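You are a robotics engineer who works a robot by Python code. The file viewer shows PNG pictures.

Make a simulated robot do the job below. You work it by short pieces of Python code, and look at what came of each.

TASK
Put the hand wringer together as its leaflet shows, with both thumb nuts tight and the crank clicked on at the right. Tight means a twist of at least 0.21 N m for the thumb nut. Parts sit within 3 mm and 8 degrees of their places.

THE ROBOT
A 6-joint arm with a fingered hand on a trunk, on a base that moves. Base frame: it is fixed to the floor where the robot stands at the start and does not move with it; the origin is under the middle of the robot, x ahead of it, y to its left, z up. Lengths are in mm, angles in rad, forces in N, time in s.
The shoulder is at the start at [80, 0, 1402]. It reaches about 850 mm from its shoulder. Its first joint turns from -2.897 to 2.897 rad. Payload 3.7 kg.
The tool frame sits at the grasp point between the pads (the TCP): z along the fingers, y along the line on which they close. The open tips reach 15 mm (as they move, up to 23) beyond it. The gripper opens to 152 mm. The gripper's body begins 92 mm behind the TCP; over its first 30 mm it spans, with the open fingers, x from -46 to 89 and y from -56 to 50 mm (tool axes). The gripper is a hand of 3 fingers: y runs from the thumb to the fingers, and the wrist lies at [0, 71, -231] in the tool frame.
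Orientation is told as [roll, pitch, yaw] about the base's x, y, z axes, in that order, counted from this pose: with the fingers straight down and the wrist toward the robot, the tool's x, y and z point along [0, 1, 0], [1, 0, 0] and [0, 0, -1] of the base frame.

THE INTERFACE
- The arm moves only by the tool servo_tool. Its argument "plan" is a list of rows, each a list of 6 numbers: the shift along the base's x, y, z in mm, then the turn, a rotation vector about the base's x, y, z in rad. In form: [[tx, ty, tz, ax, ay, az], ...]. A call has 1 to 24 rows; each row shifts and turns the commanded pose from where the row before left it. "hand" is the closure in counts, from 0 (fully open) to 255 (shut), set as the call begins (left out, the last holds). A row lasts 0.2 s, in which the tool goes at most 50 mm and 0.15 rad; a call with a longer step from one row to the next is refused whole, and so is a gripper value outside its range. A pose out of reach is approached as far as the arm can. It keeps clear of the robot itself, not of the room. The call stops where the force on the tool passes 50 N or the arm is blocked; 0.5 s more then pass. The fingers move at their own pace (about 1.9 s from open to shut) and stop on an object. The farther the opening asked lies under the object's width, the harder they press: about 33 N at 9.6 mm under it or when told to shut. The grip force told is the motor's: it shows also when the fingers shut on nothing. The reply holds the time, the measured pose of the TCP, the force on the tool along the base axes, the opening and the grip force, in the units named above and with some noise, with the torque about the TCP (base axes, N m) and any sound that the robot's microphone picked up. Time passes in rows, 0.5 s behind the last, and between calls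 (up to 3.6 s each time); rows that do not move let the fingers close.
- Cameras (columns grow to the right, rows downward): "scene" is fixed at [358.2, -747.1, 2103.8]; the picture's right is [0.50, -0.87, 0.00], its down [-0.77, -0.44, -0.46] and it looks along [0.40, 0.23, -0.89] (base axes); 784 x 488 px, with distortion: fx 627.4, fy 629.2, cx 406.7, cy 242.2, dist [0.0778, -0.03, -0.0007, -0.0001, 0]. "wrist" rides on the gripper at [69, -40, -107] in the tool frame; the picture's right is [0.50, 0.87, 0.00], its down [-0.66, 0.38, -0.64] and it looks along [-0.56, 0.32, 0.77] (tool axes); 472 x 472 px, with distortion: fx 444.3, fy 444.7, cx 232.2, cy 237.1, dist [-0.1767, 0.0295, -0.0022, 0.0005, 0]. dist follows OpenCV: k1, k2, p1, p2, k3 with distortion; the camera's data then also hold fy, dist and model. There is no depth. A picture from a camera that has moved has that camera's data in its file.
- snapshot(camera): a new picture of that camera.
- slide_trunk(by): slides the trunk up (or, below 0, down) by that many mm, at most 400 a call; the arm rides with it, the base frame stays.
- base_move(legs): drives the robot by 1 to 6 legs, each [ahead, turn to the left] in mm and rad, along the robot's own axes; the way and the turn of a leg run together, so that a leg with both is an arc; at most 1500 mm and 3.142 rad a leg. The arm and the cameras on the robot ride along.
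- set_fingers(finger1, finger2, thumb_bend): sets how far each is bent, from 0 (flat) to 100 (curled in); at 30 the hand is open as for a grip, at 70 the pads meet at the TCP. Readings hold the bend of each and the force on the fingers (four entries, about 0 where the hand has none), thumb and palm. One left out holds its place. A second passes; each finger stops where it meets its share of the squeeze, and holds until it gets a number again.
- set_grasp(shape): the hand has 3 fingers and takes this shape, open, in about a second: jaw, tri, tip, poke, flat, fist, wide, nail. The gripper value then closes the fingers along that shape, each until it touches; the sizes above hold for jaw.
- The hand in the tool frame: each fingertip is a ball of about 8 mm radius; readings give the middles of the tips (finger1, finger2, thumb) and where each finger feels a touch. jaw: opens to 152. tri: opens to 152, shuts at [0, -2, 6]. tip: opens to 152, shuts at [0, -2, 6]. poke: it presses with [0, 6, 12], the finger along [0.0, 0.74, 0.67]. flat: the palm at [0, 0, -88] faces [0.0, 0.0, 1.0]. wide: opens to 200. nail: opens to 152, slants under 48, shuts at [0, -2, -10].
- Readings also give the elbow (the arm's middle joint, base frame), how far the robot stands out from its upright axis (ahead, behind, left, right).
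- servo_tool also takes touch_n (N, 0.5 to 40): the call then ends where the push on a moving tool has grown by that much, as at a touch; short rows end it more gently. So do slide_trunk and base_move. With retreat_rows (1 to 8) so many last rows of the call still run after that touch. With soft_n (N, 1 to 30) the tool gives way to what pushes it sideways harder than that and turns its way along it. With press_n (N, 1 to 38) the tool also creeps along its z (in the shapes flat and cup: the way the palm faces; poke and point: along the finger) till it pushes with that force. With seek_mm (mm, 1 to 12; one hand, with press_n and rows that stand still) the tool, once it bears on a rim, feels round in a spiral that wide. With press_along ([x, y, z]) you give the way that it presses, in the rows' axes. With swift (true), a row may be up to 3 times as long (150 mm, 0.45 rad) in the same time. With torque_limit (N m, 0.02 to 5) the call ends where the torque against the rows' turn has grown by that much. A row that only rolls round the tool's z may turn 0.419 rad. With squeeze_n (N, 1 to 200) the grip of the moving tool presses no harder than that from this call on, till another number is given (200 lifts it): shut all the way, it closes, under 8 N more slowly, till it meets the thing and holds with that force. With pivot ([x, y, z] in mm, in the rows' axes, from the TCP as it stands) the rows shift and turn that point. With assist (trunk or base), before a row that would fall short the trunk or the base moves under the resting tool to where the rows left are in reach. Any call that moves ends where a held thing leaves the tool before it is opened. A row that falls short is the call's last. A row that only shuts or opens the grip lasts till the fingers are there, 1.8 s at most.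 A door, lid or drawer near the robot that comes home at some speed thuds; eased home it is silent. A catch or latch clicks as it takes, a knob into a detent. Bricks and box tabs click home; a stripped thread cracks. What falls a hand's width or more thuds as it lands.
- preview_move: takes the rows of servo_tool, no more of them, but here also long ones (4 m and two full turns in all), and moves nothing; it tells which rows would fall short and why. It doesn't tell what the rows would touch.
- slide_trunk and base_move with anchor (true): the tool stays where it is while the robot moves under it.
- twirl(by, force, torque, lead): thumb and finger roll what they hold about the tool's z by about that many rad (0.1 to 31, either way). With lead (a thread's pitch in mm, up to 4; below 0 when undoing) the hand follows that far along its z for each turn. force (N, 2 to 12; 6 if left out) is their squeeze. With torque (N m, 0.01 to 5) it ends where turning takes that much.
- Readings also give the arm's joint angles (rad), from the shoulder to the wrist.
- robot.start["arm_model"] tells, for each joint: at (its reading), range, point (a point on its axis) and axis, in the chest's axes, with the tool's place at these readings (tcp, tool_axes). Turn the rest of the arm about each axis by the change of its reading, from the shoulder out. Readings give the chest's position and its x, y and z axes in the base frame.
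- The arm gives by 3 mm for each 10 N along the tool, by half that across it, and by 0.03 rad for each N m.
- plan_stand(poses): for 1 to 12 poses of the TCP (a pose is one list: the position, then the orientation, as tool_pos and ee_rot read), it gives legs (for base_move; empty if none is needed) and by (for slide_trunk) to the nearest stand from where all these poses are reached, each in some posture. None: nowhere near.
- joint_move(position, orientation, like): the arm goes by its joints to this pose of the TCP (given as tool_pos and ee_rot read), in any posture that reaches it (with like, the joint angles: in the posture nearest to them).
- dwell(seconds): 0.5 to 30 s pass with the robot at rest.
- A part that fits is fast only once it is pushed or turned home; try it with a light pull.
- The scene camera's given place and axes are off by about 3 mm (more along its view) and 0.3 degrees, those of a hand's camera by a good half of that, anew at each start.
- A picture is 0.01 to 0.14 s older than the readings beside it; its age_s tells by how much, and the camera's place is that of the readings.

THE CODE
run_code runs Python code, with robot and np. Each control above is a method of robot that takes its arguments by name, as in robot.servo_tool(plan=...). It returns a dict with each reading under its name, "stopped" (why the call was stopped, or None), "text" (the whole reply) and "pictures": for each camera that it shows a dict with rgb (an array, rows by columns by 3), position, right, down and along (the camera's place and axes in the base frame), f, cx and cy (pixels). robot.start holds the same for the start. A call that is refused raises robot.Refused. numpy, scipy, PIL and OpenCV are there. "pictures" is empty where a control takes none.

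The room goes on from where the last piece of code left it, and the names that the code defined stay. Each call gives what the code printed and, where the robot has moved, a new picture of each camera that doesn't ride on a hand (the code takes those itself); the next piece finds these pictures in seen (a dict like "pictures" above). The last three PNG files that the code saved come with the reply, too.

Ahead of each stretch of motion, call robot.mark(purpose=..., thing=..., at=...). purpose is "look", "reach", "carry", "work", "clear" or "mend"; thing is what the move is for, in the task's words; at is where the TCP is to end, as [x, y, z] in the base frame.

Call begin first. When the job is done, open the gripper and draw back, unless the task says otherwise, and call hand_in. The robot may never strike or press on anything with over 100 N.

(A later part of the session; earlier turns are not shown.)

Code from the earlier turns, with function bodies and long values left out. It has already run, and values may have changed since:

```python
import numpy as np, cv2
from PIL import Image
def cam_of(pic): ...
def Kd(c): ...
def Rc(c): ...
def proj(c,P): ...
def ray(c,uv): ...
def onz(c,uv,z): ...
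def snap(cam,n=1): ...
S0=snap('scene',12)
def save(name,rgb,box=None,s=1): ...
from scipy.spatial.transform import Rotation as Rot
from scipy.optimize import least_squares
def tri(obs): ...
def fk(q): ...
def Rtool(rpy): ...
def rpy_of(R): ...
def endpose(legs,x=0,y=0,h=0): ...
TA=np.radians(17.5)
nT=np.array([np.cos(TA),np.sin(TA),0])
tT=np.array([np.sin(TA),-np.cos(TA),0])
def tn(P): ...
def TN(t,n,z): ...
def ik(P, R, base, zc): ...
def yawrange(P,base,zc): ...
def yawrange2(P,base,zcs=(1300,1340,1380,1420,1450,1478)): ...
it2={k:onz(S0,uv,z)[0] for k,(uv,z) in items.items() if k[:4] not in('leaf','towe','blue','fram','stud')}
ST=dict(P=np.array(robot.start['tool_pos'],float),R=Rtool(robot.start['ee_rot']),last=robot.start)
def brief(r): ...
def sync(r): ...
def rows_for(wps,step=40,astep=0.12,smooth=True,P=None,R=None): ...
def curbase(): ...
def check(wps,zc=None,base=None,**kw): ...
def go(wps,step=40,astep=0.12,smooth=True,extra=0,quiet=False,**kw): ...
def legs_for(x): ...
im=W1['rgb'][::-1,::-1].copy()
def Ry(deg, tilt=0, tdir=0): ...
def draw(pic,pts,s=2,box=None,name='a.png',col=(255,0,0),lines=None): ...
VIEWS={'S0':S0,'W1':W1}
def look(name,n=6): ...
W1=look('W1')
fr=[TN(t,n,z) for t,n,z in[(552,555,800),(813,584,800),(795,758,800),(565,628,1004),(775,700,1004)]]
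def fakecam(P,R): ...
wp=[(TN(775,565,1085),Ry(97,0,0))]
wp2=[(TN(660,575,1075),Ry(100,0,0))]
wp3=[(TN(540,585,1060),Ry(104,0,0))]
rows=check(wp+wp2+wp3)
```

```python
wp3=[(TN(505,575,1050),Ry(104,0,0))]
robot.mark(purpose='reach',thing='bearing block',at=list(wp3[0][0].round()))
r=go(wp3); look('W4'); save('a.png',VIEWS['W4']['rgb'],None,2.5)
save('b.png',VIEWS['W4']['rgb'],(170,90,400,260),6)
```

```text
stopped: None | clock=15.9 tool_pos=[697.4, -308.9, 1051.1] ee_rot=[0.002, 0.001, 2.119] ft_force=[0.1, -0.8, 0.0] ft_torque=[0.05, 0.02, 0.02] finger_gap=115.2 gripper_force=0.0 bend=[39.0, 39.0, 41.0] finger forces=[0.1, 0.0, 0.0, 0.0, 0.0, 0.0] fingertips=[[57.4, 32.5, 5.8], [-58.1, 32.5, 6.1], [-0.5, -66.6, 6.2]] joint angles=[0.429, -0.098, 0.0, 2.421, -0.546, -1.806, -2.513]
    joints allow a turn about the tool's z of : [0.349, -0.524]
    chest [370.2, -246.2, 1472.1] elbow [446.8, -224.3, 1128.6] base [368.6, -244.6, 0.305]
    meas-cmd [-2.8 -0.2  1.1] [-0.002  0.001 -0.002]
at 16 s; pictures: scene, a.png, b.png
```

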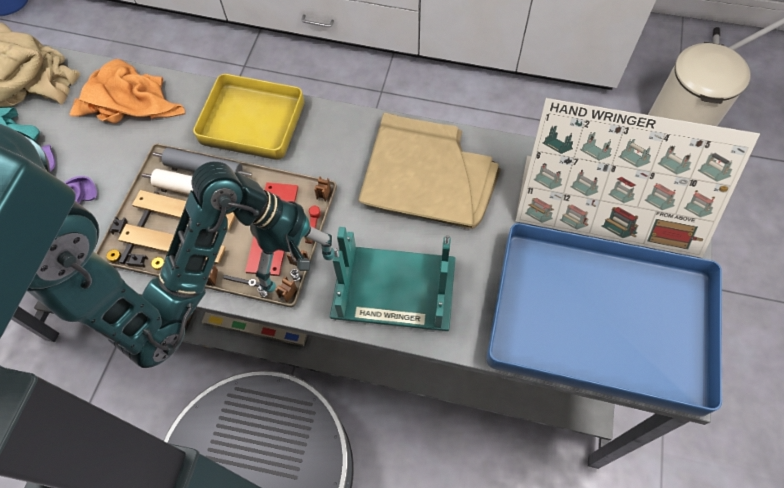

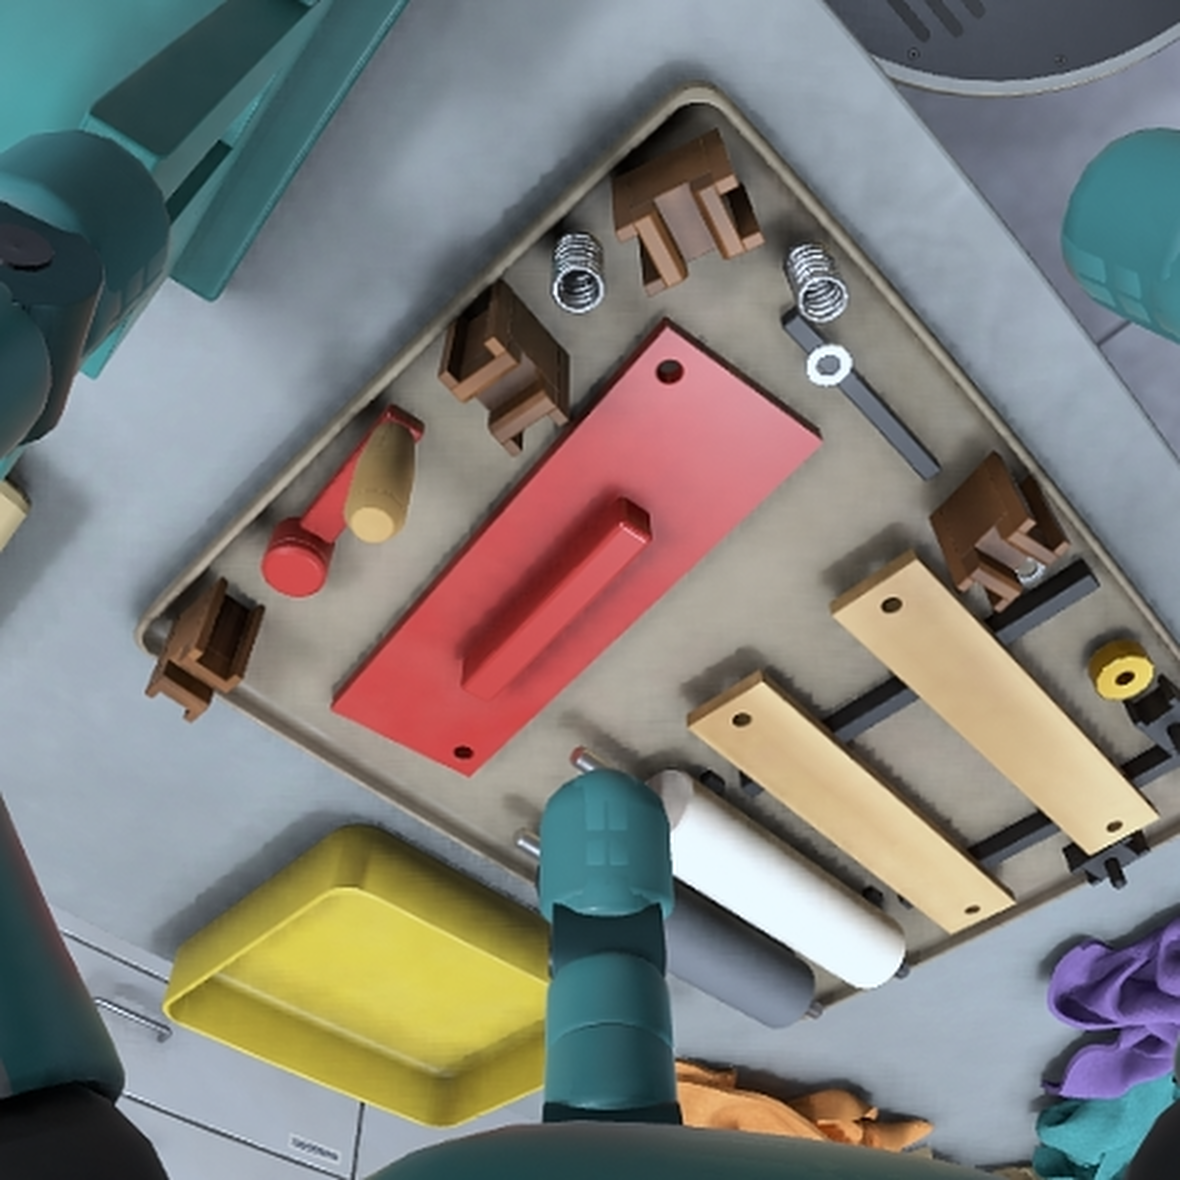

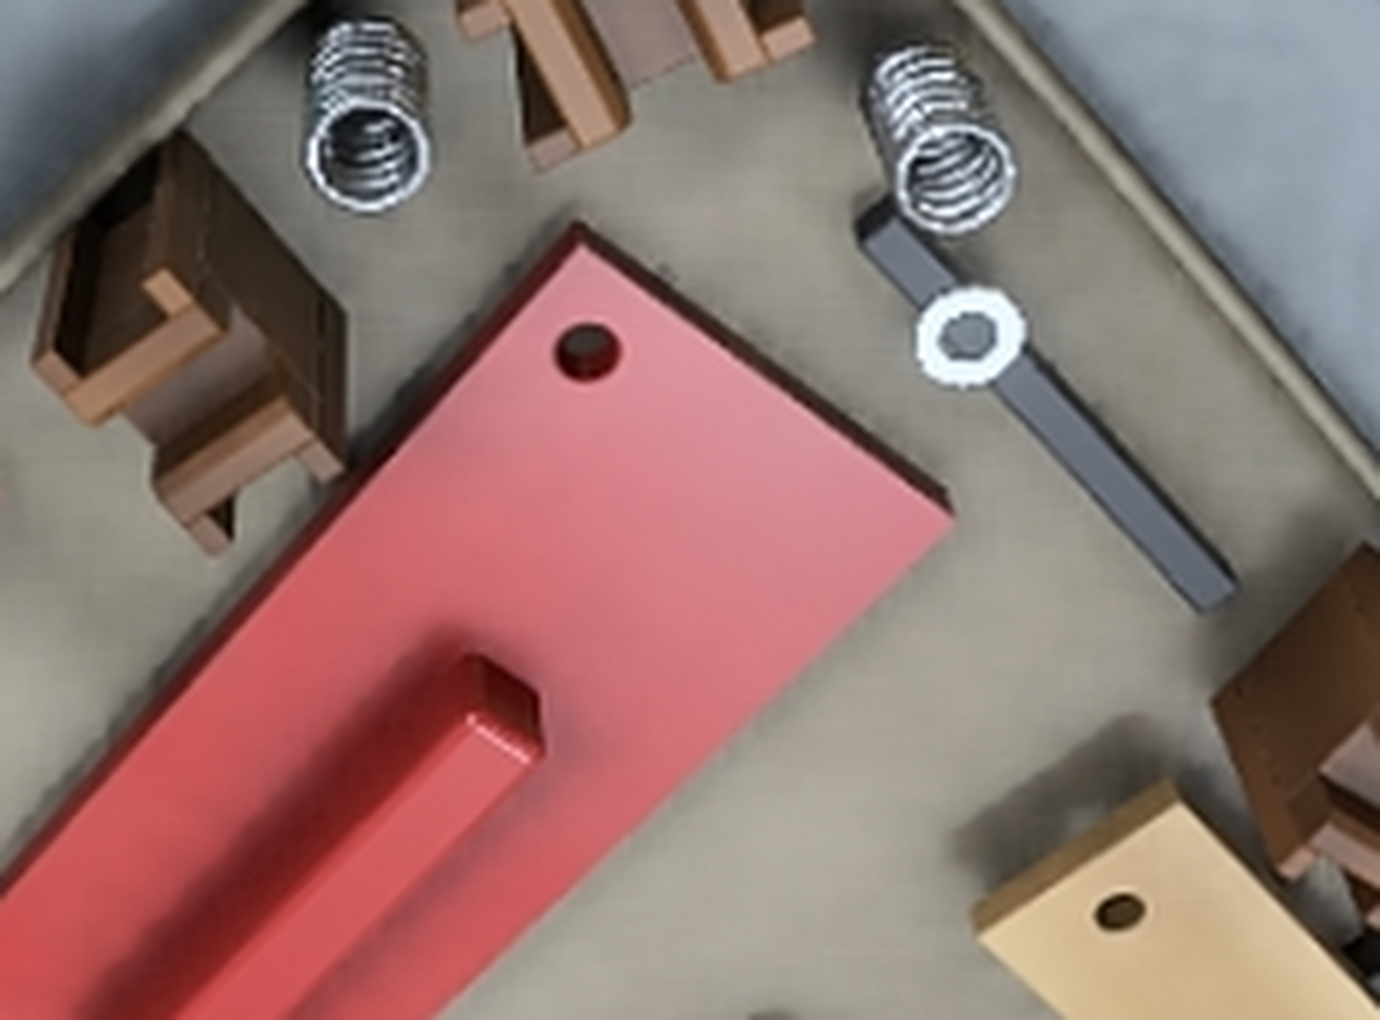

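```python
u25=lambda U,V:((U+.5)/2.5-.5,(V+.5)/2.5-.5)
s5=lambda U,V:(85+(U+.5)/5-.5,135+(V+.5)/5-.5)
s8=lambda U,V:(315+(U+.5)/8-.5,215+(V+.5)/8-.5)
OBS=[]
def add(view,f,d):
    for k,uv in d.items(): OBS.append((view,k,f(*uv)))
add('W1',lambda U,V:((U+.5)/2.6-.5,(V+.5)/2.6-.5),dict(studR=(1092,95),leafTL=(869,1096),leafFoot=(832,596)))
add('S0',lambda U,V:(505+(U+.5)/5-.5,90+(V+.5)/5-.5),dict(leafTL=(207,40),leafFoot=(110,330)))
add('W2',u25,dict(studR=(253,688),studL=(1079,860),pinFR=(482,156),pinFL=(1046,497),pinBL=(805,726),labFR=(609,76),labBR=(571,134),labFL=(949,295),labBL=(909,345),plN=(1105,651),bAR=(1120,861),hub=(815,801)))
add('W3',u25,dict(studL=(786,690),pinFL=(812,295),pinBL=(556,587),labFL=(733,94),labBL=(690,151),plN=(949,549),plF=(737,845),bAR=(979,807),bAL=(1150,944),bBR=(1110,713),wasB=(1076,538),plc1=(1062,591),plc2=(950,514),plc3=(741,863),handle=(728,693)))
add('W4',u25,dict(plN=(670,371),plF=(463,752),bAR=(742,719),bAL=(972,910),bBR=(892,604),bBL=(1114,826),wasB=(828,365),nutB=(1125,678),plc1=(821,437),plc2=(666,325),plc3=(470,776),plc4=(333,710),hub=(297,568),handle=(372,524)))
add('S0',s5,dict(plF=(925,261),plN=(947,668),bAL=(281,318),bAR=(705,424),bBL=(212,488),bBR=(653,589),wasB=(836,736),nutB=(362,638),hub=(1146,378),handle=(1104,465),plc1=(805,682),plc2=(973,696),plc3=(908,238),plc4=(1065,252)))
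add('S0',s8,dict(studL=(166,280),studR=(1058,172),pinFL=(190,623),pinBL=(267,186),pinFR=(1003,708),labFL=(318,818),labBL=(335,735),labBR=(886,793),labFR=(876,880)))
def adjcam(c,dpos,drot):
    c=cam_of(c); M=Rot.from_rotvec(drot).as_matrix(); c['position']=c['position']+dpos
    for k in('right','down','along'): c[k]=M@c[k]
    return c
CAL=dict(s=np.zeros(6),w=np.zeros(6)); VN={}
def cc(v,cal=None,vn=None):
    cal=cal or CAL; p=VIEWS[v]
    if 'Rt' not in p: return adjcam(p,cal['s'][:3],cal['s'][3:])
    e=(vn if vn is not None else VN).get(v,np.zeros(6))
    return adjcam(p,p['Rt']@cal['w'][:3]+e[:3],p['Rt']@cal['w'][3:]+e[3:])
def BA():
    names=sorted({o[1] for o in OBS}); wv=sorted({o[0] for o in OBS if o[0][0]=='W'})
    X0=np.array([tri([(cc(v),uv) for v,k,uv in OBS if k==n])[0] for n in names])
    def unpack(x):
        cal=dict(s=x[:6],w=x[6:12]); vn={v:x[12+6*i:18+6*i] for i,v in enumerate(wv)}
        return cal,vn,x[12+6*len(wv):].reshape(-1,3)
    def f(x):
        cal,vn,X=unpack(x); out=[x[:3]/3,x[3:6]/.005,x[6:9]/1.5,x[9:12]/.003]
        for v in wv: out+= [vn[v][:3]/.4,vn[v][3:]/.001]
        for v in wv+['S0']:
            o=[(names.index(k),uv) for vv,k,uv in OBS if vv==v]
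            out.append(((proj(cc(v,cal,vn),X[[i for i,_ in o]])-np.array([u for _,u in o]))/.4).ravel())
        return np.concatenate(out)
    s=least_squares(f,np.r_[np.zeros(12+6*len(wv)),X0.ravel()],loss='soft_l1',x_scale='jac')
    cal,vn,X=unpack(s.x); CAL.update(cal); VN.update(vn)
    print('cal',{k:np.r_[v[:3].round(2),v[3:].round(4)] for k,v in cal.items()})
    for v in wv: print(v,vn[v].round(4))
    for n,P in zip(names,X): print(n,P.round(1),np.round([P@tT,P@nT],1),[(v,(proj(cc(v),P)[0]-uv).round(1).tolist()) for v,k,uv in OBS if k==n])
    return dict(zip(names,X))
np.set_printoptions(suppress=True,linewidth=200)
PT=BA()
```

```text
cal {'s': array([ 0.77  ,  0.68  , -2.57  , -0.0035,  0.0002, -0.0013]), 'w': array([-1.89  , -1.56  , -0.81  ,  0.0019, -0.003 ,  0.0002])}
W1 [-0.0762 -0.0734 -0.0564 -0.0001  0.0001 -0.0002]
W2 [ 0.4992  0.036   0.1682  0.0002 -0.0003 -0.0009]
W3 [-0.2727 -0.3013 -0.2343 -0.001   0.0002  0.0008]
W4 [-0.0252  0.3543  0.1466  0.0008 -0.0001  0.0002]
bAL [720.1 172.5 822. ] [ 52.  738.7] [('W3', [0.2, -0.0]), ('W4', [-0.1, -0.2]), ('S0', [0.1, -0.5])]
bAR [772.2 -31.1 820.8] [261.9 727.1] [('W2', [-0.2, 0.3]), ('W3', [0.1, -0.1]), ('W4', [0.2, -0.2]), ('S0', [0.1, -0.2])]
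bBL [634.3 139.4 821.4] [ 57.8 646.9] [('W4', [-0.0, 0.0]), ('S0', [-0.0, 0.0])]
bBR [692.  -62.6 820.2] [267.8 641.1] [('W3', [0.0, -0.1]), ('W4', [-0.0, 0.1]), ('S0', [0.0, 0.0])]
handle [ 829.3 -220.7  864.1] [459.9 724.5] [('W3', [-0.1, 0.2]), ('W4', [0.1, -0.2]), ('S0', [-0.0, -0.1])]
hub [ 893.2 -194.   820.7] [453.6 793.5] [('W2', [0.0, -0.2]), ('W4', [-0.1, 0.3]), ('S0', [-0.0, 0.2])]
labBL [ 740.4 -405.7  814.6] [609.5 584.1] [('W2', [0.2, -0.1]), ('W3', [-0.3, 0.1]), ('S0', [-0.2, 0.1])]
labBR [ 799.1 -545.4  820.1] [760.4 598.2] [('W2', [-0.0, -0.0]), ('S0', [-0.0, -0.1])]
labFL [ 718.8 -413.8  810.8] [610.8 561.1] [('W2', [-0.1, 0.2]), ('W3', [0.1, -0.1]), ('S0', [0.0, 0.2])]
labFR [ 778.4 -553.   815.4] [761.5 576.1] [('W2', [-0.0, -0.2]), ('S0', [-0.4, -0.6])]
leafFoot [1296.  -559.1  802. ] [ 923.  1067.9] [('W1', [0.0, 0.0]), ('S0', [0.0, 0.0])]
leafTL [1258.9 -569.8 1064.2] [ 922.  1029.3] [('W1', [-0.1, -0.0]), ('S0', [-0.2, -0.1])]
nutB [609.9  35.3 817.2] [149.7 592.3] [('W4', [0.0, -0.1]), ('S0', [-0.0, -0.1])]
pinBL [ 841.3 -329.   898.5] [566.7 703.4] [('W2', [-0.0, 0.0]), ('W3', [0.1, -0.0]), ('S0', [0.2, -0.2])]
pinFL [ 723.1 -379.7  899.3] [579.5 575.5] [('W2', [-0.2, 0.2]), ('W3', [0.1, -0.1]), ('S0', [0.0, 0.1])]
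pinFR [ 807.6 -572.8  896.9] [789.1 597.9] [('W2', [0.0, 0.1]), ('S0', [0.1, 0.2])]
plF [899.4 -62.8 811.3] [330.4 838.9] [('W3', [0.0, -0.1]), ('W4', [0.1, 0.2]), ('S0', [0.4, -0.1])]
plN [ 727.8 -196.1  810.3] [405.9 635.1] [('W2', [0.2, -0.2]), ('W3', [-0.2, 0.0]), ('W4', [0.0, 0.3]), ('S0', [0.3, 0.3])]
plc1 [ 690.4 -144.8  810.3] [345.7 614.9] [('W3', [0.2, -0.2]), ('W4', [-0.2, 0.4]), ('S0', [0.0, 0.3])]
plc2 [ 720.9 -213.5  810.7] [420.4 623.3] [('W3', [-0.1, 0.4]), ('W4', [-0.0, -0.2]), ('S0', [-0.3, 0.6])]
plc3 [904.4 -48.8 813.2] [318.5 847.9] [('W3', [-0.1, 0.1]), ('W4', [0.1, -0.0]), ('S0', [0.0, 0.1])]
plc4 [ 934.5 -117.5  814.3] [393.  855.9] [('W4', [-0.2, -0.1]), ('S0', [-0.6, 0.0])]
studL [ 758.1 -363.9 1021.2] [575.  613.5] [('W2', [-0.0, 0.1]), ('W3', [0.0, -0.1]), ('S0', [-0.1, -0.0])]
studR [ 892.2 -535.3 1018. ] [778.8 689.9] [('W1', [0.0, -0.0]), ('W2', [-0.0, 0.0]), ('S0', [0.1, -0.1])]
wasB [ 676.6 -173.2  812.4] [368.6 593.2] [('W3', [-0.1, -0.0]), ('W4', [0.3, 0.0]), ('S0', [0.3, -0.1])]
at 16 s; pictures: none, as the robot has not moved
```

```python
from scipy.ndimage import map_coordinates, gaussian_filter
def Rz(a): c,s=np.cos(a),np.sin(a); return np.array([[c,-s,0],[s,c,0],[0,0,1.]])
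def B(x0,x1,y0,y1,z0,z1): return ('b',np.array([min(x0,x1),min(y0,y1),min(z0,z1)],float),np.array([max(x0,x1),max(y0,y1),max(z0,z1)],float))
def C(ax,c,r,l0,l1): return ('c',ax,np.array(c,float),r,l0,l1)   # axis index, centre in other two coords
def inside(S,P):
    m=np.zeros(len(P),bool)
    for s in S:
        if s[0]=='b': m|=np.all((P>s[1])&(P<s[2]),1)
        elif s[0]=='c':
            o=[i for i in range(3) if i!=s[1]]
            m|=(np.linalg.norm(P[:,o]-s[2],axis=1)<s[3])&(P[:,s[1]]>s[4])&(P[:,s[1]]<s[5])
    return m
def blocked(S,P,O):
    D=O-P; L=np.linalg.norm(D,axis=1); D=D/L[:,None]; D=np.where(np.abs(D)<1e-9,1e-9,D); m=np.zeros(len(P),bool); e=.15
    for s in S:
        if s[0]=='b':
            t0=(s[1]+e-P)/D; t1=(s[2]-e-P)/D; a=np.minimum(t0,t1).max(1); b=np.maximum(t0,t1).min(1); m|=(b>np.maximum(a,0))
        elif s[0]=='c':
            o=[i for i in range(3) if i!=s[1]]; p=P[:,o]-s[2]; d=D[:,o]; A=(d*d).sum(1); Bq=(p*d).sum(1); Cq=(p*p).sum(1)-(s[3]-e)**2
            disc=Bq*Bq-A*Cq; ok=disc>0; q=np.sqrt(np.maximum(disc,0)); a=(-Bq-q)/A; b=(-Bq+q)/A
            t0=(s[4]+e-P[:,s[1]])/D[:,s[1]]; t1=(s[5]-e-P[:,s[1]])/D[:,s[1]]
            a=np.maximum(a,np.minimum(t0,t1)); b=np.minimum(b,np.maximum(t0,t1)); m|=ok&(b>np.maximum(a,0))
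    return m
def samples(S,O,counts=None,ds=2.0):
    # edge points and tangents (local coords); counts fixes the sampling
    Ps=[];Ts=[];cn=[];k=0
    def nn(L):
        nonlocal k
        n=counts[k] if counts is not None else max(1,int(round(L/ds))); k+=1; cn.append(n); return n
    for s in S:
        if s[0]=='b':
            lo,hi=s[1],s[2]
            for ax in range(3):
                o=[i for i in range(3) if i!=ax]; n=nn(hi[ax]-lo[ax]); u=lo[ax]+(np.arange(n)+.5)/n*(hi[ax]-lo[ax])
                for a in(lo,hi):
                    for b in(lo,hi):
                        p=np.zeros((n,3)); p[:,ax]=u; p[:,o[0]]=a[o[0]]; p[:,o[1]]=b[o[1]]; t=np.zeros((n,3)); t[:,ax]=1; Ps.append(p);Ts.append(t)
        else:
            ax=s[1]; o=[i for i in range(3) if i!=ax]; n=nn(max(2*np.pi*s[3],16*ds)); th=np.arange(n)/n*2*np.pi
            for l in ((s[4],s[5]) if s[0]=='c' else (s[5],)):
                p=np.zeros((n,3)); p[:,ax]=l; p[:,o[0]]=s[2][0]+s[3]*np.cos(th); p[:,o[1]]=s[2][1]+s[3]*np.sin(th)
                t=np.zeros((n,3)); t[:,o[0]]=-np.sin(th); t[:,o[1]]=np.cos(th); Ps.append(p);Ts.append(t)
            if s[0]=='c':
                d=O[o]-s[2]; a0=np.arctan2(d[1],d[0]); da=np.arccos(min(1,s[3]/np.linalg.norm(d))); n=nn(s[5]-s[4]); u=s[4]+(np.arange(n)+.5)/n*(s[5]-s[4])
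                for a in(a0-da,a0+da):
                    p=np.zeros((n,3)); p[:,ax]=u; p[:,o[0]]=s[2][0]+s[3]*np.cos(a); p[:,o[1]]=s[2][1]+s[3]*np.sin(a); t=np.zeros((n,3)); t[:,ax]=1; Ps.append(p);Ts.append(t*2)
    return np.vstack(Ps),np.vstack(Ts),cn
def H(c,r,z): return ('h',2,np.array(c,float),r,z,z)  # rim of a hole in a top face
def valid(S,P,T,O):
    ok=~blocked(S,P,O)
    isbox=(np.abs(T).max(1)==1)&(np.count_nonzero(T,axis=1)==1)
    Bx=[s for s in S if s[0]=='b']
    if Bx:
        cnt=np.zeros(len(P),int); ax=np.abs(T).argmax(1); e1=np.eye(3)[(ax+1)%3]*.05; e2=np.eye(3)[(ax+2)%3]*.05
        for a in(-1,1):
            for b in(-1,1): cnt+=inside(Bx,P+a*e1+b*e2)
        ok&=~isbox|(cnt==1)|(cnt==3)|(cnt==0)
    return ok
def pj(c,P):
    Q=(P-c['position'])@np.array([c['right'],c['down'],c['along']]).T if 'Rn' not in c else (P-c['position'])@c['Rn'].T
    x=Q[:,0]/Q[:,2]; y=Q[:,1]/Q[:,2]; r2=x*x+y*y; k1,k2,p1,p2,k3=c['dist']; g=1+k1*r2+k2*r2*r2
    u=np.c_[(x*g+2*p1*x*y+p2*(r2+2*x*x))*c['f']+c['cx'],(y*g+p1*(r2+2*y*y)+2*p2*x*y)*c['fy']+c['cy']]
    u[(Q[:,2]<5)|(r2>1.2)]=-999
    return u
def ccn(v,cal=None,vn=None):
    c=cc(v,cal,vn); c['Rn']=Rc(c); return c
def handmask(v):
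    p=VIEWS[v]; m=np.zeros(p['rgb'].shape[:2],np.uint8)
    if 'Rt' in p:
        c=ccn(v)
        for tip in p['tips']:
            a=np.array([tip[0],tip[1],0.]); r=np.linalg.norm(a); a/=max(r,1e-6)
            ch=[(tip,11),(tip+[0,0,-22]+a*2,12.5),(a*(r*.55+34)+[0,0,-45],13),(a*48+[0,0,-85],16)]
            for (A,ra),(Bb,rb) in zip(ch[:-1],ch[1:]):
                for s in np.linspace(0,1,8):
                    Pw=p['tcp']+p['Rt']@(A+(Bb-A)*s); d=(Pw-c['position'])@c['along']; u=pj(c,Pw[None])[0]
                    if u[0]>-900 and d>15: cv2.circle(m,(int(u[0]),int(u[1])),int((ra+(rb-ra)*s)/d*444),1,-1)
        m[445:,100:400]=1
    for poly in p.get('mask',[]): cv2.fillPoly(m,[np.array(poly,np.int32)],1)
    return m
def getg(v):
    p=VIEWS[v]
    if 'g' not in p: p['g']=[gaussian_filter(np.sqrt(p['rgb'][...,k].astype(float)+8)*20,.6) for k in range(3)]
    return p['g']
def search(v,u,nrm,rad,thr):
    G=getg(v); s=np.arange(-rad-.75,rad+.76,.25); tg=np.c_[-nrm[:,1],nrm[:,0]]; prof=0
    for o in(-.8,0,.8):
        X=u[:,None,:]+s[None,:,None]*nrm[:,None,:]+o*tg[:,None,:]
        prof=prof+np.stack([map_coordinates(g,[X[...,1],X[...,0]],order=1,mode='nearest') for g in G],-1)/3
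    d=np.linalg.norm(prof[:,4:]-prof[:,:-4],axis=-1); s=s[2:-2]
    pk=(d[:,1:-1]>=d[:,:-2])&(d[:,1:-1]>d[:,2:]); sc=np.where(pk,np.minimum(d[:,1:-1],40)*np.exp(-.5*(s[1:-1]/(.6*rad))**2),0); i=sc.argmax(1)+1; k=np.arange(len(u))
    a,b,c_=d[k,i-1],d[k,i],d[k,i+1]; off=s[i]+.25*.5*(a-c_)/np.minimum(a-2*b+c_,-1e-6)
    ok=(sc.max(1)>0)&(b>thr)
    return off,ok,np.minimum(b/25,1)
PAR={}
def fit(objs,free,views,rads=(4,3,2,1.5,1.5),cam=False,thr=7,ds=2.0,sig=.7,verbose=True,pts=None):
    # objs: list of (model(P)->(solids,R,t), views or None); free: name->prior sigma
    names=list(free); p0=np.array([PAR[k] for k in names],float); sg=np.array([free[k] for k in names],float)
    wv=[v for v in views if 'Rt' in VIEWS[v]] if cam else []
    def unpack(x):
        Pp=dict(PAR); Pp.update(zip(names,x[:len(names)]))
        if not cam: return Pp,CAL,VN
        y=x[len(names):]; vn=dict(VN); vn.update({v:y[12+6*i:18+6*i] for i,v in enumerate(wv)})
        return Pp,dict(s=y[:6],w=y[6:12]),vn
    x=p0.copy(); xs=sg.copy(); xp=p0.copy()
    if cam:
        x=np.r_[x,CAL['s'],CAL['w'],np.concatenate([VN.get(v,np.zeros(6)) for v in wv])]
        xs=np.r_[sg,[3]*3,[.005]*3,[1.5]*3,[.003]*3,np.tile([.4]*3+[.001]*3,len(wv))]; xp=np.r_[p0,np.zeros(12+6*len(wv))]
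    masks={v:handmask(v) for v in views}
    for rad in rads:
        Pp,cal,vn=unpack(x); M=[]
        for v in views:
            c=ccn(v,cal,vn); h,w=masks[v].shape
            act=[(m,m(Pp)) for m,vs in objs if vs is None or v in vs]
            for m,(S,R,t) in act:
                O=R.T@(c['position']-t); P,T,cn=samples(S,O,None,ds if 'Rt' in VIEWS[v] else 2*ds); ok=valid(S,P,T,O); Pw=P@R.T+t
                for m2,(S2,R2,t2) in act:
                    if m2 is not m: ok&=~blocked(S2,(Pw-t2)@R2,R2.T@(c['position']-t2))
                u=pj(c,Pw); ok&=(u[:,0]>3)&(u[:,0]<w-4)&(u[:,1]>3)&(u[:,1]<h-4); idx=np.where(ok)[0]
                idx=idx[masks[v][u[idx,1].astype(int),u[idx,0].astype(int)]==0]
                if len(idx)==0: continue
                tg=pj(c,Pw[idx]+.1*T[idx]@R.T)-u[idx]; tg/=np.linalg.norm(tg,axis=1)[:,None]+1e-12; nr=np.c_[-tg[:,1],tg[:,0]]
                off,o2,wt=search(v,u[idx],nr,rad,thr)
                if o2.any(): M.append((v,m,cn,idx[o2],(u[idx]+off[:,None]*nr)[o2],nr[o2],wt[o2]))
        def data(x):
            Pp,cal,vn=unpack(x); cs={v:ccn(v,cal,vn) for v in views}; ms={}; out=[]
            for v,m,cn,idx,ut,nr,wt in M:
                if m not in ms: ms[m]=m(Pp)
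                S,R,t=ms[m]; P,_,_=samples(S,R.T@(cs[v]['position']-t),cn)
                out.append(((pj(cs[v],P[idx]@R.T+t)-ut)*nr).sum(1))
            return np.concatenate(out)
        wt=np.concatenate([m[6] for m in M])
        for it in range(2):
            r=data(x); J=np.array([(data(x+np.eye(len(x))[i]*xs[i]*1e-3)-r)/1e-3 for i in range(len(x))]).T
            dx=np.zeros(len(x))
            for irls in range(6):
                rr=r+J@dx; W=wt/(1+(rr/(.25*rad))**2)/sig**2
                A=J.T@(J*W[:,None])+np.eye(len(x)); dx=-np.linalg.solve(A,J.T@(W*r)+(x-xp)/xs)
            x=x+dx*xs
    sd=np.sqrt(np.diag(np.linalg.inv(A)))*xs; Pp,cal,vn=unpack(x); PAR.update(Pp)
    if cam: CAL.update(cal); VN.update(vn)
    if verbose:
        r=data(x); print('n',len(r),'median|r|',np.median(np.abs(r)).round(2),' '.join('%s=%.*f(%.*f)'%(k,4 if s<.5 else 1,x[i],4 if s<.5 else 1,sd[i]) for i,(k,s) in enumerate(free.items())))
        if cam: print('cal',CAL['s'].round(4),CAL['w'].round(4),'sd',sd[len(names)+6:len(names)+12].round(4)); print({v:VN[v].round(4).tolist() for v in wv})
def show(v,objs,name='a.png',box=None,s=2.5,ds=1.0,mask=False):
    p=VIEWS[v]; c=ccn(v); rgb=p['rgb'].copy()
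    if mask: mm=handmask(v)>0; rgb[mm]=(rgb[mm]*.6+[100,0,100]).astype(np.uint8)
    x0,y0=(box[0],box[1]) if box else (0,0)
    if box: rgb=rgb[box[1]:box[3],box[0]:box[2]]
    im=cv2.resize(rgb,None,fx=s,fy=s,interpolation=cv2.INTER_CUBIC)
    for m in objs:
        S,R,t=m(PAR); O=R.T@(c['position']-t); P,T,cn=samples(S,O,None,ds); ok=valid(S,P,T,O)
        for u in (pj(c,P[ok]@R.T+t)-[x0,y0]+.5)*s-.5:
            if abs(u[0])<5000 and abs(u[1])<5000: cv2.circle(im,(int(round(u[0]*4)),int(round(u[1]*4))),4,(255,255,0),-1,cv2.LINE_AA,2)
    if name: Image.fromarray(im).save(name)
    return im
def frame(P):
    S=[B(-P['bx'],P['bx'],-P['by'],P['by'],P['zb']-8,P['zb'])]
    for s in(-1,1):
        x0,x1=s*(P['X']-P['hw']),s*(P['X']+P['hw'])
        S+=[B(x0,x1,-P['g'],P['g'],P['zb'],P['zs'])]
        for q in(-1,1):
            S+=[B(x0,x1,q*P['g'],q*P['po'],P['zb'],P['zp']),B(x0,x1,q*P['po'],q*P['sl'],P['zb'],P['zh']),C(2,(s*P['X'],q*P['py']),P['pr'],P['zh'],P['zpin'])]
        S+=[C(2,(s*P['X'],s*P['sy']),P['sr'],P['zp'],P['zst'])]
    return S,Rz(P['fa']),np.array([P['fx'],P['fy'],0])
cen=(PT['studL']+PT['studR'])/2; d=PT['pinFR']-PT['pinFL']
PAR.update(fx=cen[0],fy=cen[1],fa=np.arctan2(d[1],d[0]),X=105,hw=7,g=14,po=41,sl=84,bx=126,by=88,zb=815,zs=860,zp=995,zh=885,zpin=898,zst=1020,py=64,pr=3,sy=28,sr=4)
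show('W2',[frame],'a.png',mask=True); show('W3',[frame],'b.png')
```

```text
at 16 s; pictures: a.png, b.png
```

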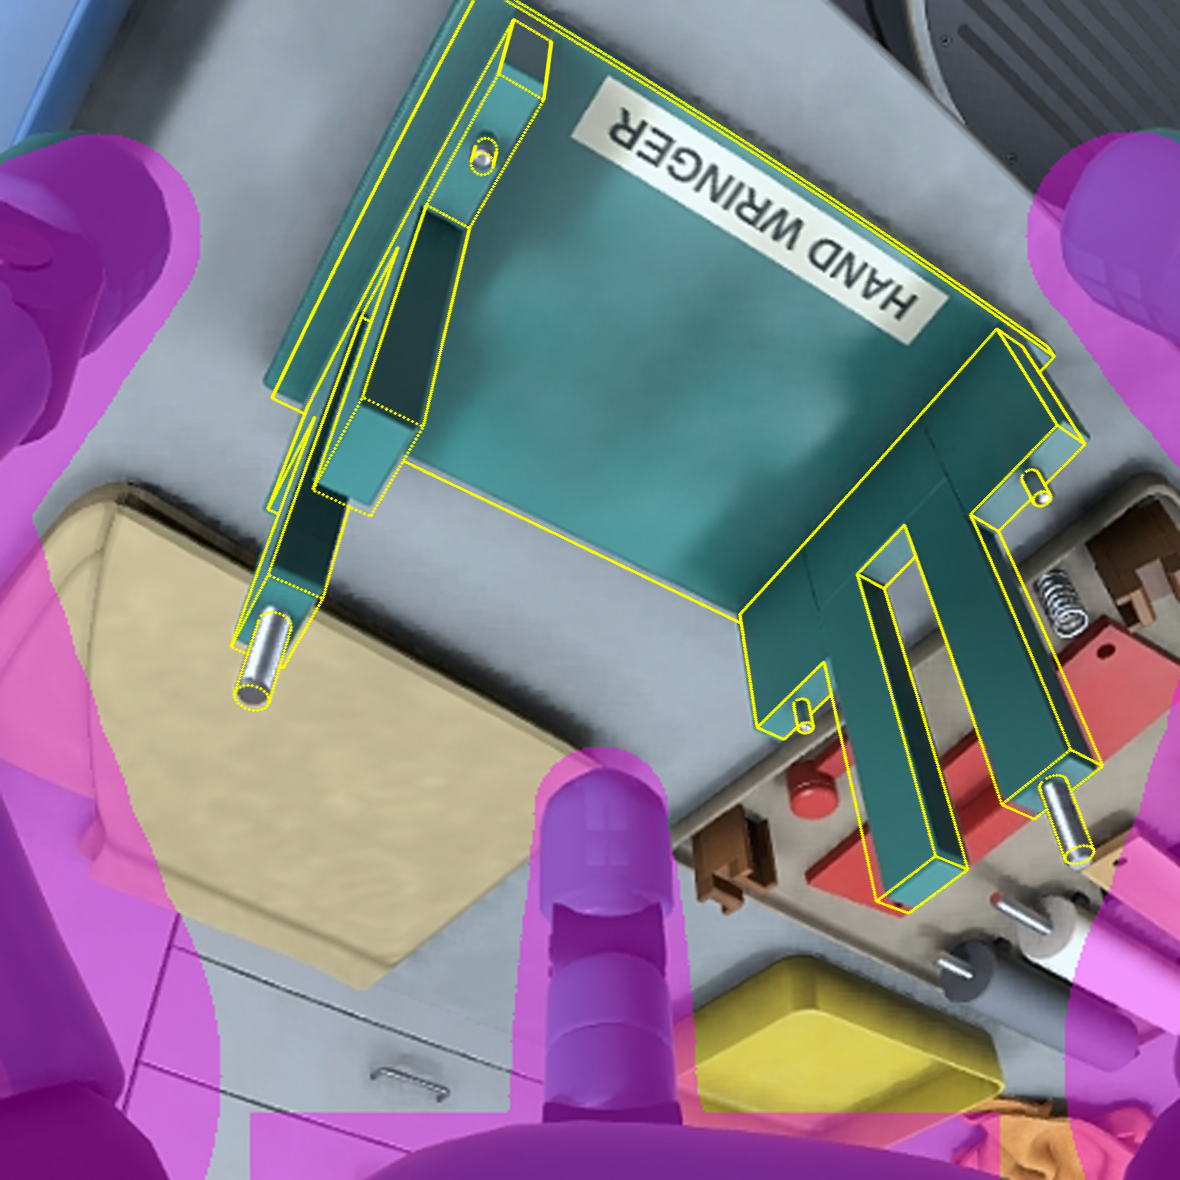

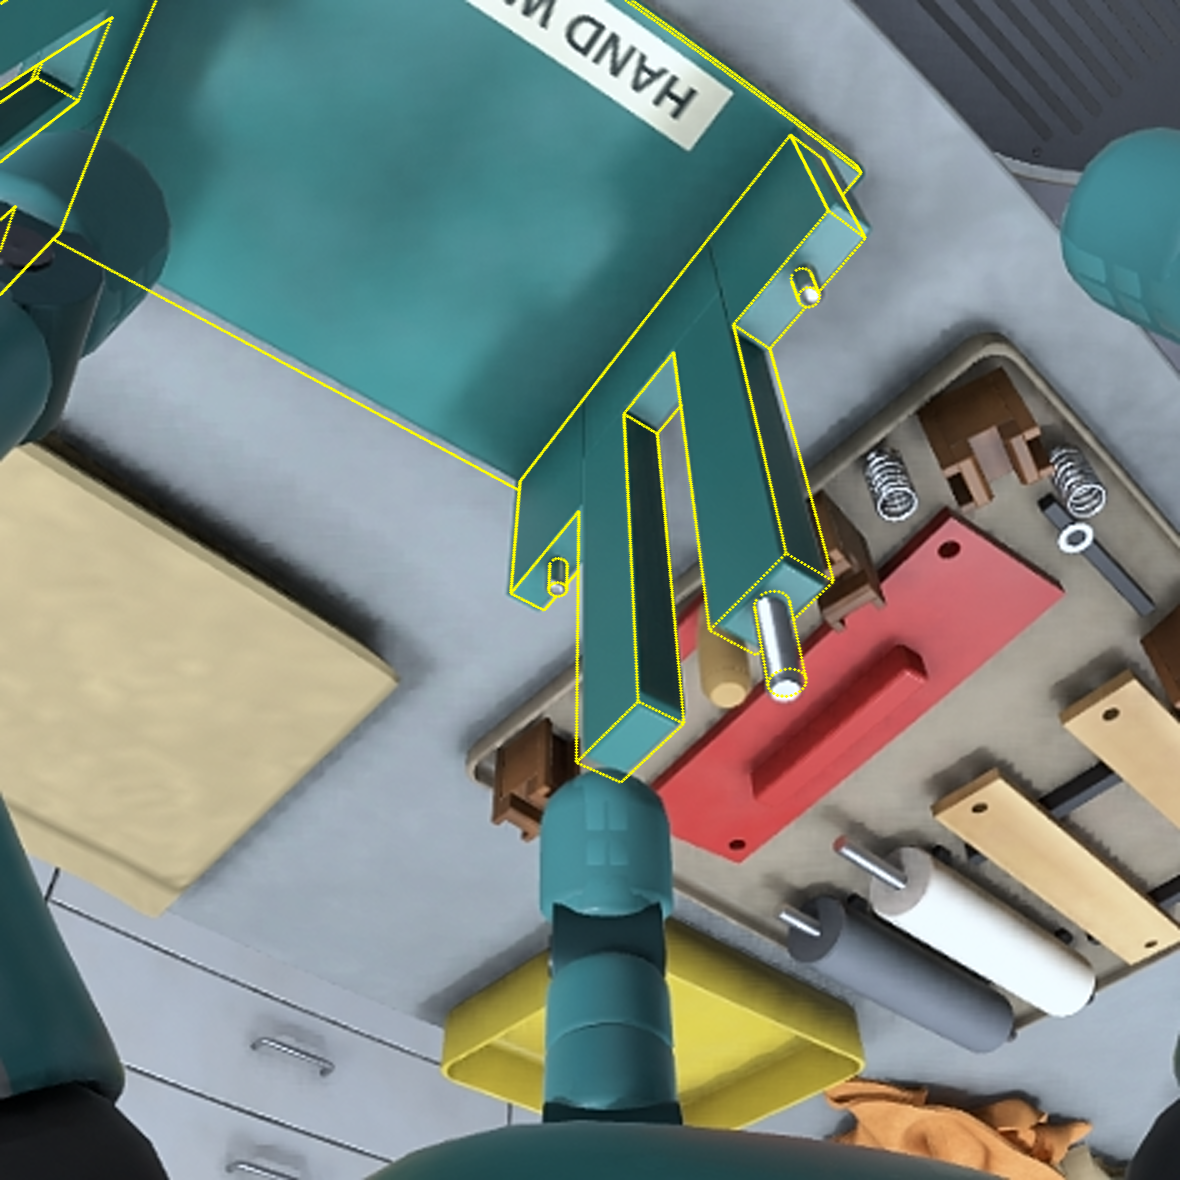

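```python
FF=dict(fx=5,fy=5,fa=.05,X=3,hw=2,g=2,po=3,sl=3,bx=5,by=5,zb=8,zs=8,zp=8,zh=8,zpin=8,zst=8,py=3,pr=1,sy=3,sr=1)
fit([(frame,None)],FF,['S0','W1','W2','W3','W4'],rads=(5,4,3,2,1.5,1.5),cam=True)
show('W2',[frame],'a.png')
save('b.png',VIEWS['W4']['rgb'],(165,35,345,195),7)
w=VIEWS['W4']['rgb']; im=np.hstack([w[215:300,45:125],w[170:255,360:440]]); save('c.png',im,None,8)
```

```text
n 4597 median|r| 0.19 fx=824.7(0.8) fy=-450.6(0.6) fa=-1.1639(0.0018) X=105.5(0.2) hw=6.8(0.0) g=13.6(0.0) po=38.1(0.1) sl=86.0(0.2) bx=129.3(0.3) by=87.4(0.2) zb=813.8(1.6) zs=860.8(1.5) zp=997.1(1.4) zh=887.1(1.5) zpin=900.0(1.5) zst=1022.1(1.4) py=63.4(0.1) pr=2.7(0.1) sy=26.3(0.1) sr=4.0(0.0)
cal [ 3.9579 -3.4412 -4.5798  0.0004  0.0012 -0.0002] [-2.9194 -2.2048 -1.5389 -0.0009 -0.0023  0.    ] sd [0.5778 0.5584 1.256  0.0006 0.0007 0.0018]
{'W1': [-0.2012, -0.219, -0.3374, 0.0004, 0.0008, 0.0003], 'W2': [0.4822, -0.1471, 0.1545, 0.0004, 0.0005, -0.0015], 'W3': [-0.6269, -0.041, -0.0759, -0.0009, -0.0013, 0.0008], 'W4': [0.2781, 0.4749, 0.3204, 0.0013, -0.0, 0.0005]}
at 16 s; pictures: a.png, b.png, c.png
```

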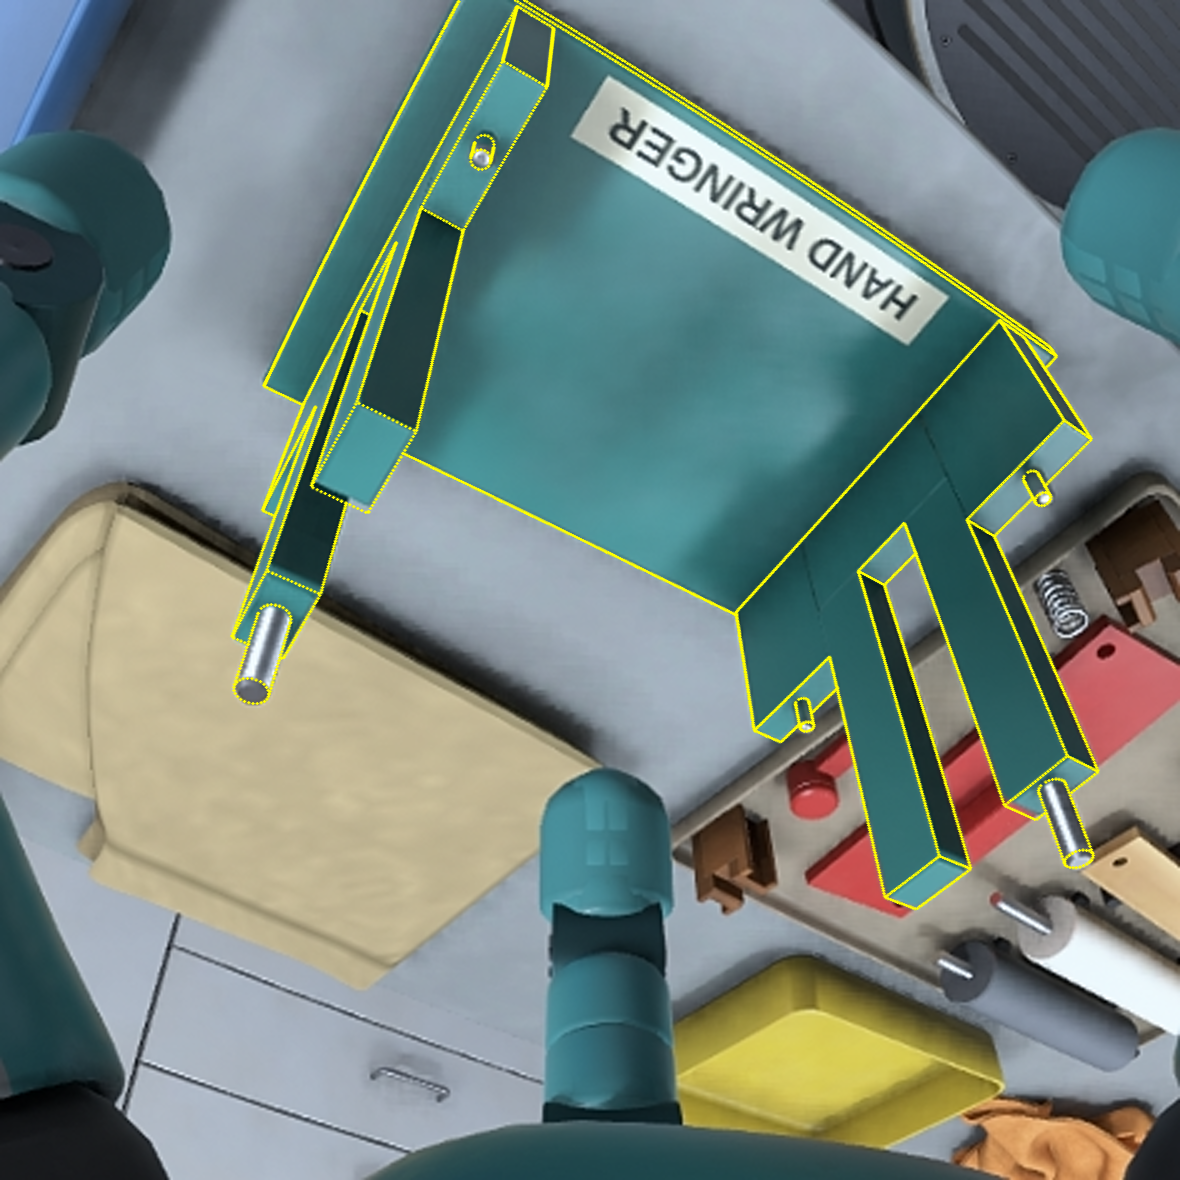

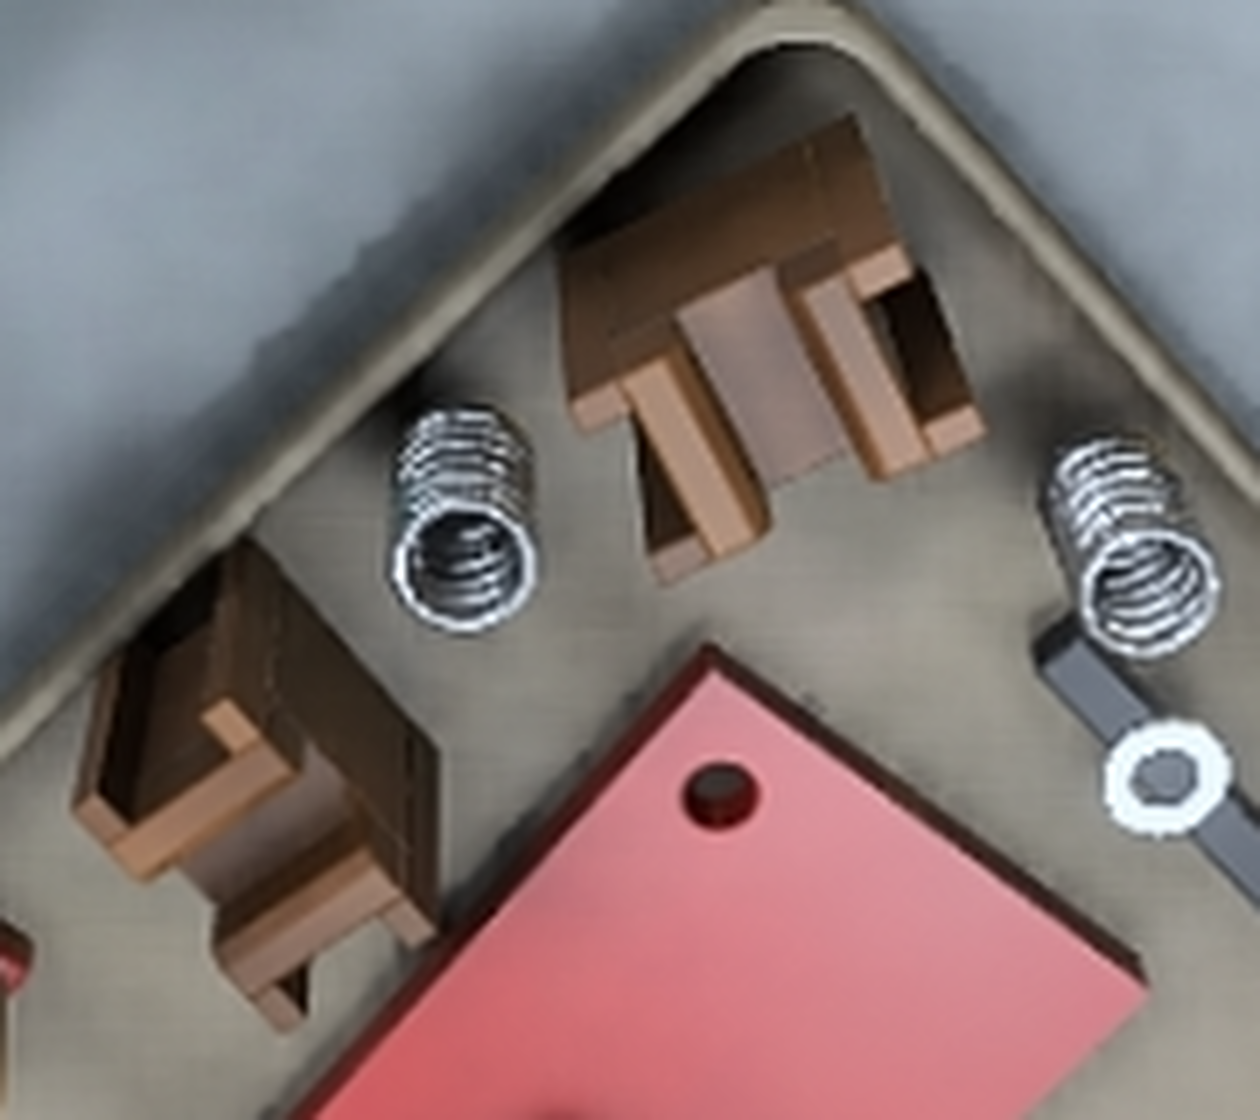

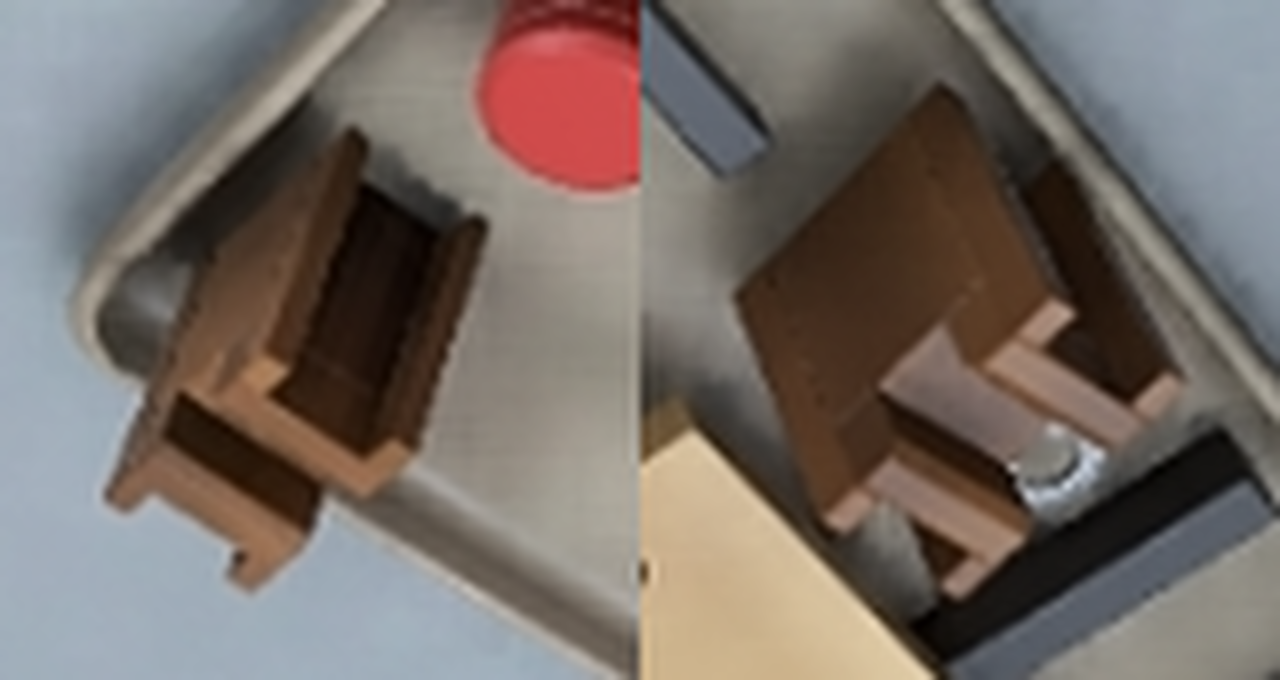

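```python
def blocksolids(P):
    w,c,f,g,h,nw,nz=P['kw'],P['kc'],P['kf'],P['kg'],P['kh'],P['kn'],P['knz']
    S=[B(-w,w,-c,c,0,nz)]
    for q in(-1,1):
        S+=[B(-w,w,q*nw,q*c,nz,h)]+[B(s*g,s*w,q*c,q*f,0,h) for s in(-1,1)]
    return S
def mkblock(n):
    def m(P): return blocksolids(P),Rz(P[n+'a']),np.array([P[n+'x'],P[n+'y'],P['zt']])
    return m
PAR.update(zt=806,kw=11.5,kc=12.5,kf=19.5,kg=8,kh=50,kn=6,knz=37)
c4=ccn('W4')
def init_block(n,pts,f):
    # pts: the four outer top corners, first two along the long side
    Q=onz(c4,[f(*p) for p in pts],856); cen=Q.mean(0); d=(Q[1]-Q[0])+(Q[2]-Q[3]); PAR.update({n+'x':cen[0],n+'y':cen[1],n+'a':np.arctan2(d[1],d[0])-np.pi/2}); print(n,np.linalg.norm(np.roll(Q,-1,0)-Q,axis=1).round(1))
f7=lambda U,V:(165+(U+.5)/7-.5,35+(V+.5)/7-.5)
init_block('C',[(570,405),(902,245),(987,435),(663,585)],f7)
init_block('B',[(222,698),(437,928),(288,1032),(72,808)],f7)
init_block('A',[(266,352),(105,497),(250,593),(415,455)],lambda U,V:(45+(U+.5)/8-.5,215+(V+.5)/8-.5))
init_block('D',[(1057,297),(825,520),(955,600),(1185,382)],lambda U,V:(360+(U-640+.5)/8-.5,170+(V+.5)/8-.5))
BL={n:mkblock(n) for n in 'ABCD'}
def plate(P):
    S=[B(-P['pl'],P['pl'],-P['pw'],P['pw'],0,P['pt']),B(-P['rl'],P['rl'],-P['rw'],P['rw'],P['pt'],P['rh'])]+[H((s*P['phx'],s*P['phy']),P['phr'],P['pt']) for s in(-1,1)]
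    return S,Rz(P['pa']),np.array([P['px'],P['py_'],P['zt']])
cen=(PT['plN']+PT['plF'])/2; d=PT['plc3']-PT['plc1']
PAR.update(px=cen[0],py_=cen[1],pa=np.arctan2(d[1],d[0]),pl=117,pw=38,pt=6,rl=52,rw=7,rh=22,phx=105.5,phy=26.3,phr=4.7)
def mkboard(n):
    def m(P): return [B(-P['ol'],P['ol'],-P['ow'],P['ow'],-P['ot'],0)]+[H((s*P['ohx'],P[n+'hy']),P['ohr'],0) for s in(-1,1)],Rz(P[n+'a']),np.array([P[n+'x'],P[n+'y'],P['zo']])
    return m
for n in('bA','bB'):
    cen=(PT[n+'L']+PT[n+'R'])/2; d=PT[n+'R']-PT[n+'L']; PAR.update({n+'x':cen[0],n+'y':cen[1],n+'a':np.arctan2(d[1],d[0]),n+'hy':0})
PAR.update(ol=120,ow=21,ot=7,ohx=105.5,ohr=4,zo=822)
BD={n:mkboard(n) for n in('bA','bB')}
VS=['S0','W1','W2','W3','W4']
allo=[frame,plate,*BL.values(),*BD.values()]
FB={**{n+k:s for n in 'ABCD' for k,s in(('x',4),('y',4),('a',.1))},**dict(zt=5,kw=2,kc=2,kf=2,kg=2,kh=4,kn=2,knz=4)}
FP=dict(px=4,py_=4,pa=.05,pl=3,pw=3,pt=2,rl=5,rw=2,rh=4,phx=2,phy=2,phr=1)
FO={**{n+k:s for n in('bA','bB') for k,s in(('x',4),('y',4),('a',.05),('hy',3))},**dict(ol=4,ow=3,ot=2,ohx=2,ohr=1,zo=5)}
fit([(m,None) for m in allo],{**FB,**FP,**FO},VS,rads=(4,3,2,1.5))
show('W4',allo,'a.png',box=(40,40,472,400),s=3.4,ds=1.5)
```

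```text
C [36.9 22.5 37.1 22.5]
B [37.1 22.3 37.5 21.8]
A [36.9 22.7 37.  22.7]
D [37.2 22.3 37.5 21.7]
n 11034 median|r| 0.18 Ax=952.1(0.1) Ay=-180.1(0.1) Aa=-1.3278(0.0034) Bx=772.9(0.1) By=-231.8(0.1) Ba=0.1534(0.0034) Cx=696.7(0.0) Cy=-252.5(0.1) Ca=1.5579(0.0028) Dx=643.6(0.1) Dy=-82.4(0.1) Da=-1.0561(0.0055) zt=804.7(0.1) kw=11.6(0.0) kc=12.8(0.1) kf=19.0(0.0) kg=7.8(0.1) kh=44.1(0.1) kn=5.7(0.0) knz=33.2(0.2) px=814.0(0.1) py_=-129.4(0.1) pa=0.4198(0.0005) pl=118.4(0.1) pw=38.1(0.0) pt=8.5(0.1) rl=53.9(0.2) rw=7.0(0.1) rh=26.1(0.2) phx=105.6(0.2) phy=26.2(0.2) phr=4.4(0.1) bAx=746.5(0.1) bAy=69.9(0.3) bAa=-1.3206(0.0007) bAhy=-0.1(0.2) bBx=663.7(0.1) bBy=37.3(0.3) bBa=-1.2937(0.0007) bBhy=0.1(0.2) ol=118.7(0.1) ow=21.0(0.0) ot=7.2(0.1) ohx=105.6(0.2) ohr=3.8(0.1) zo=824.8(0.3)
at 16 s; pictures: a.png
```

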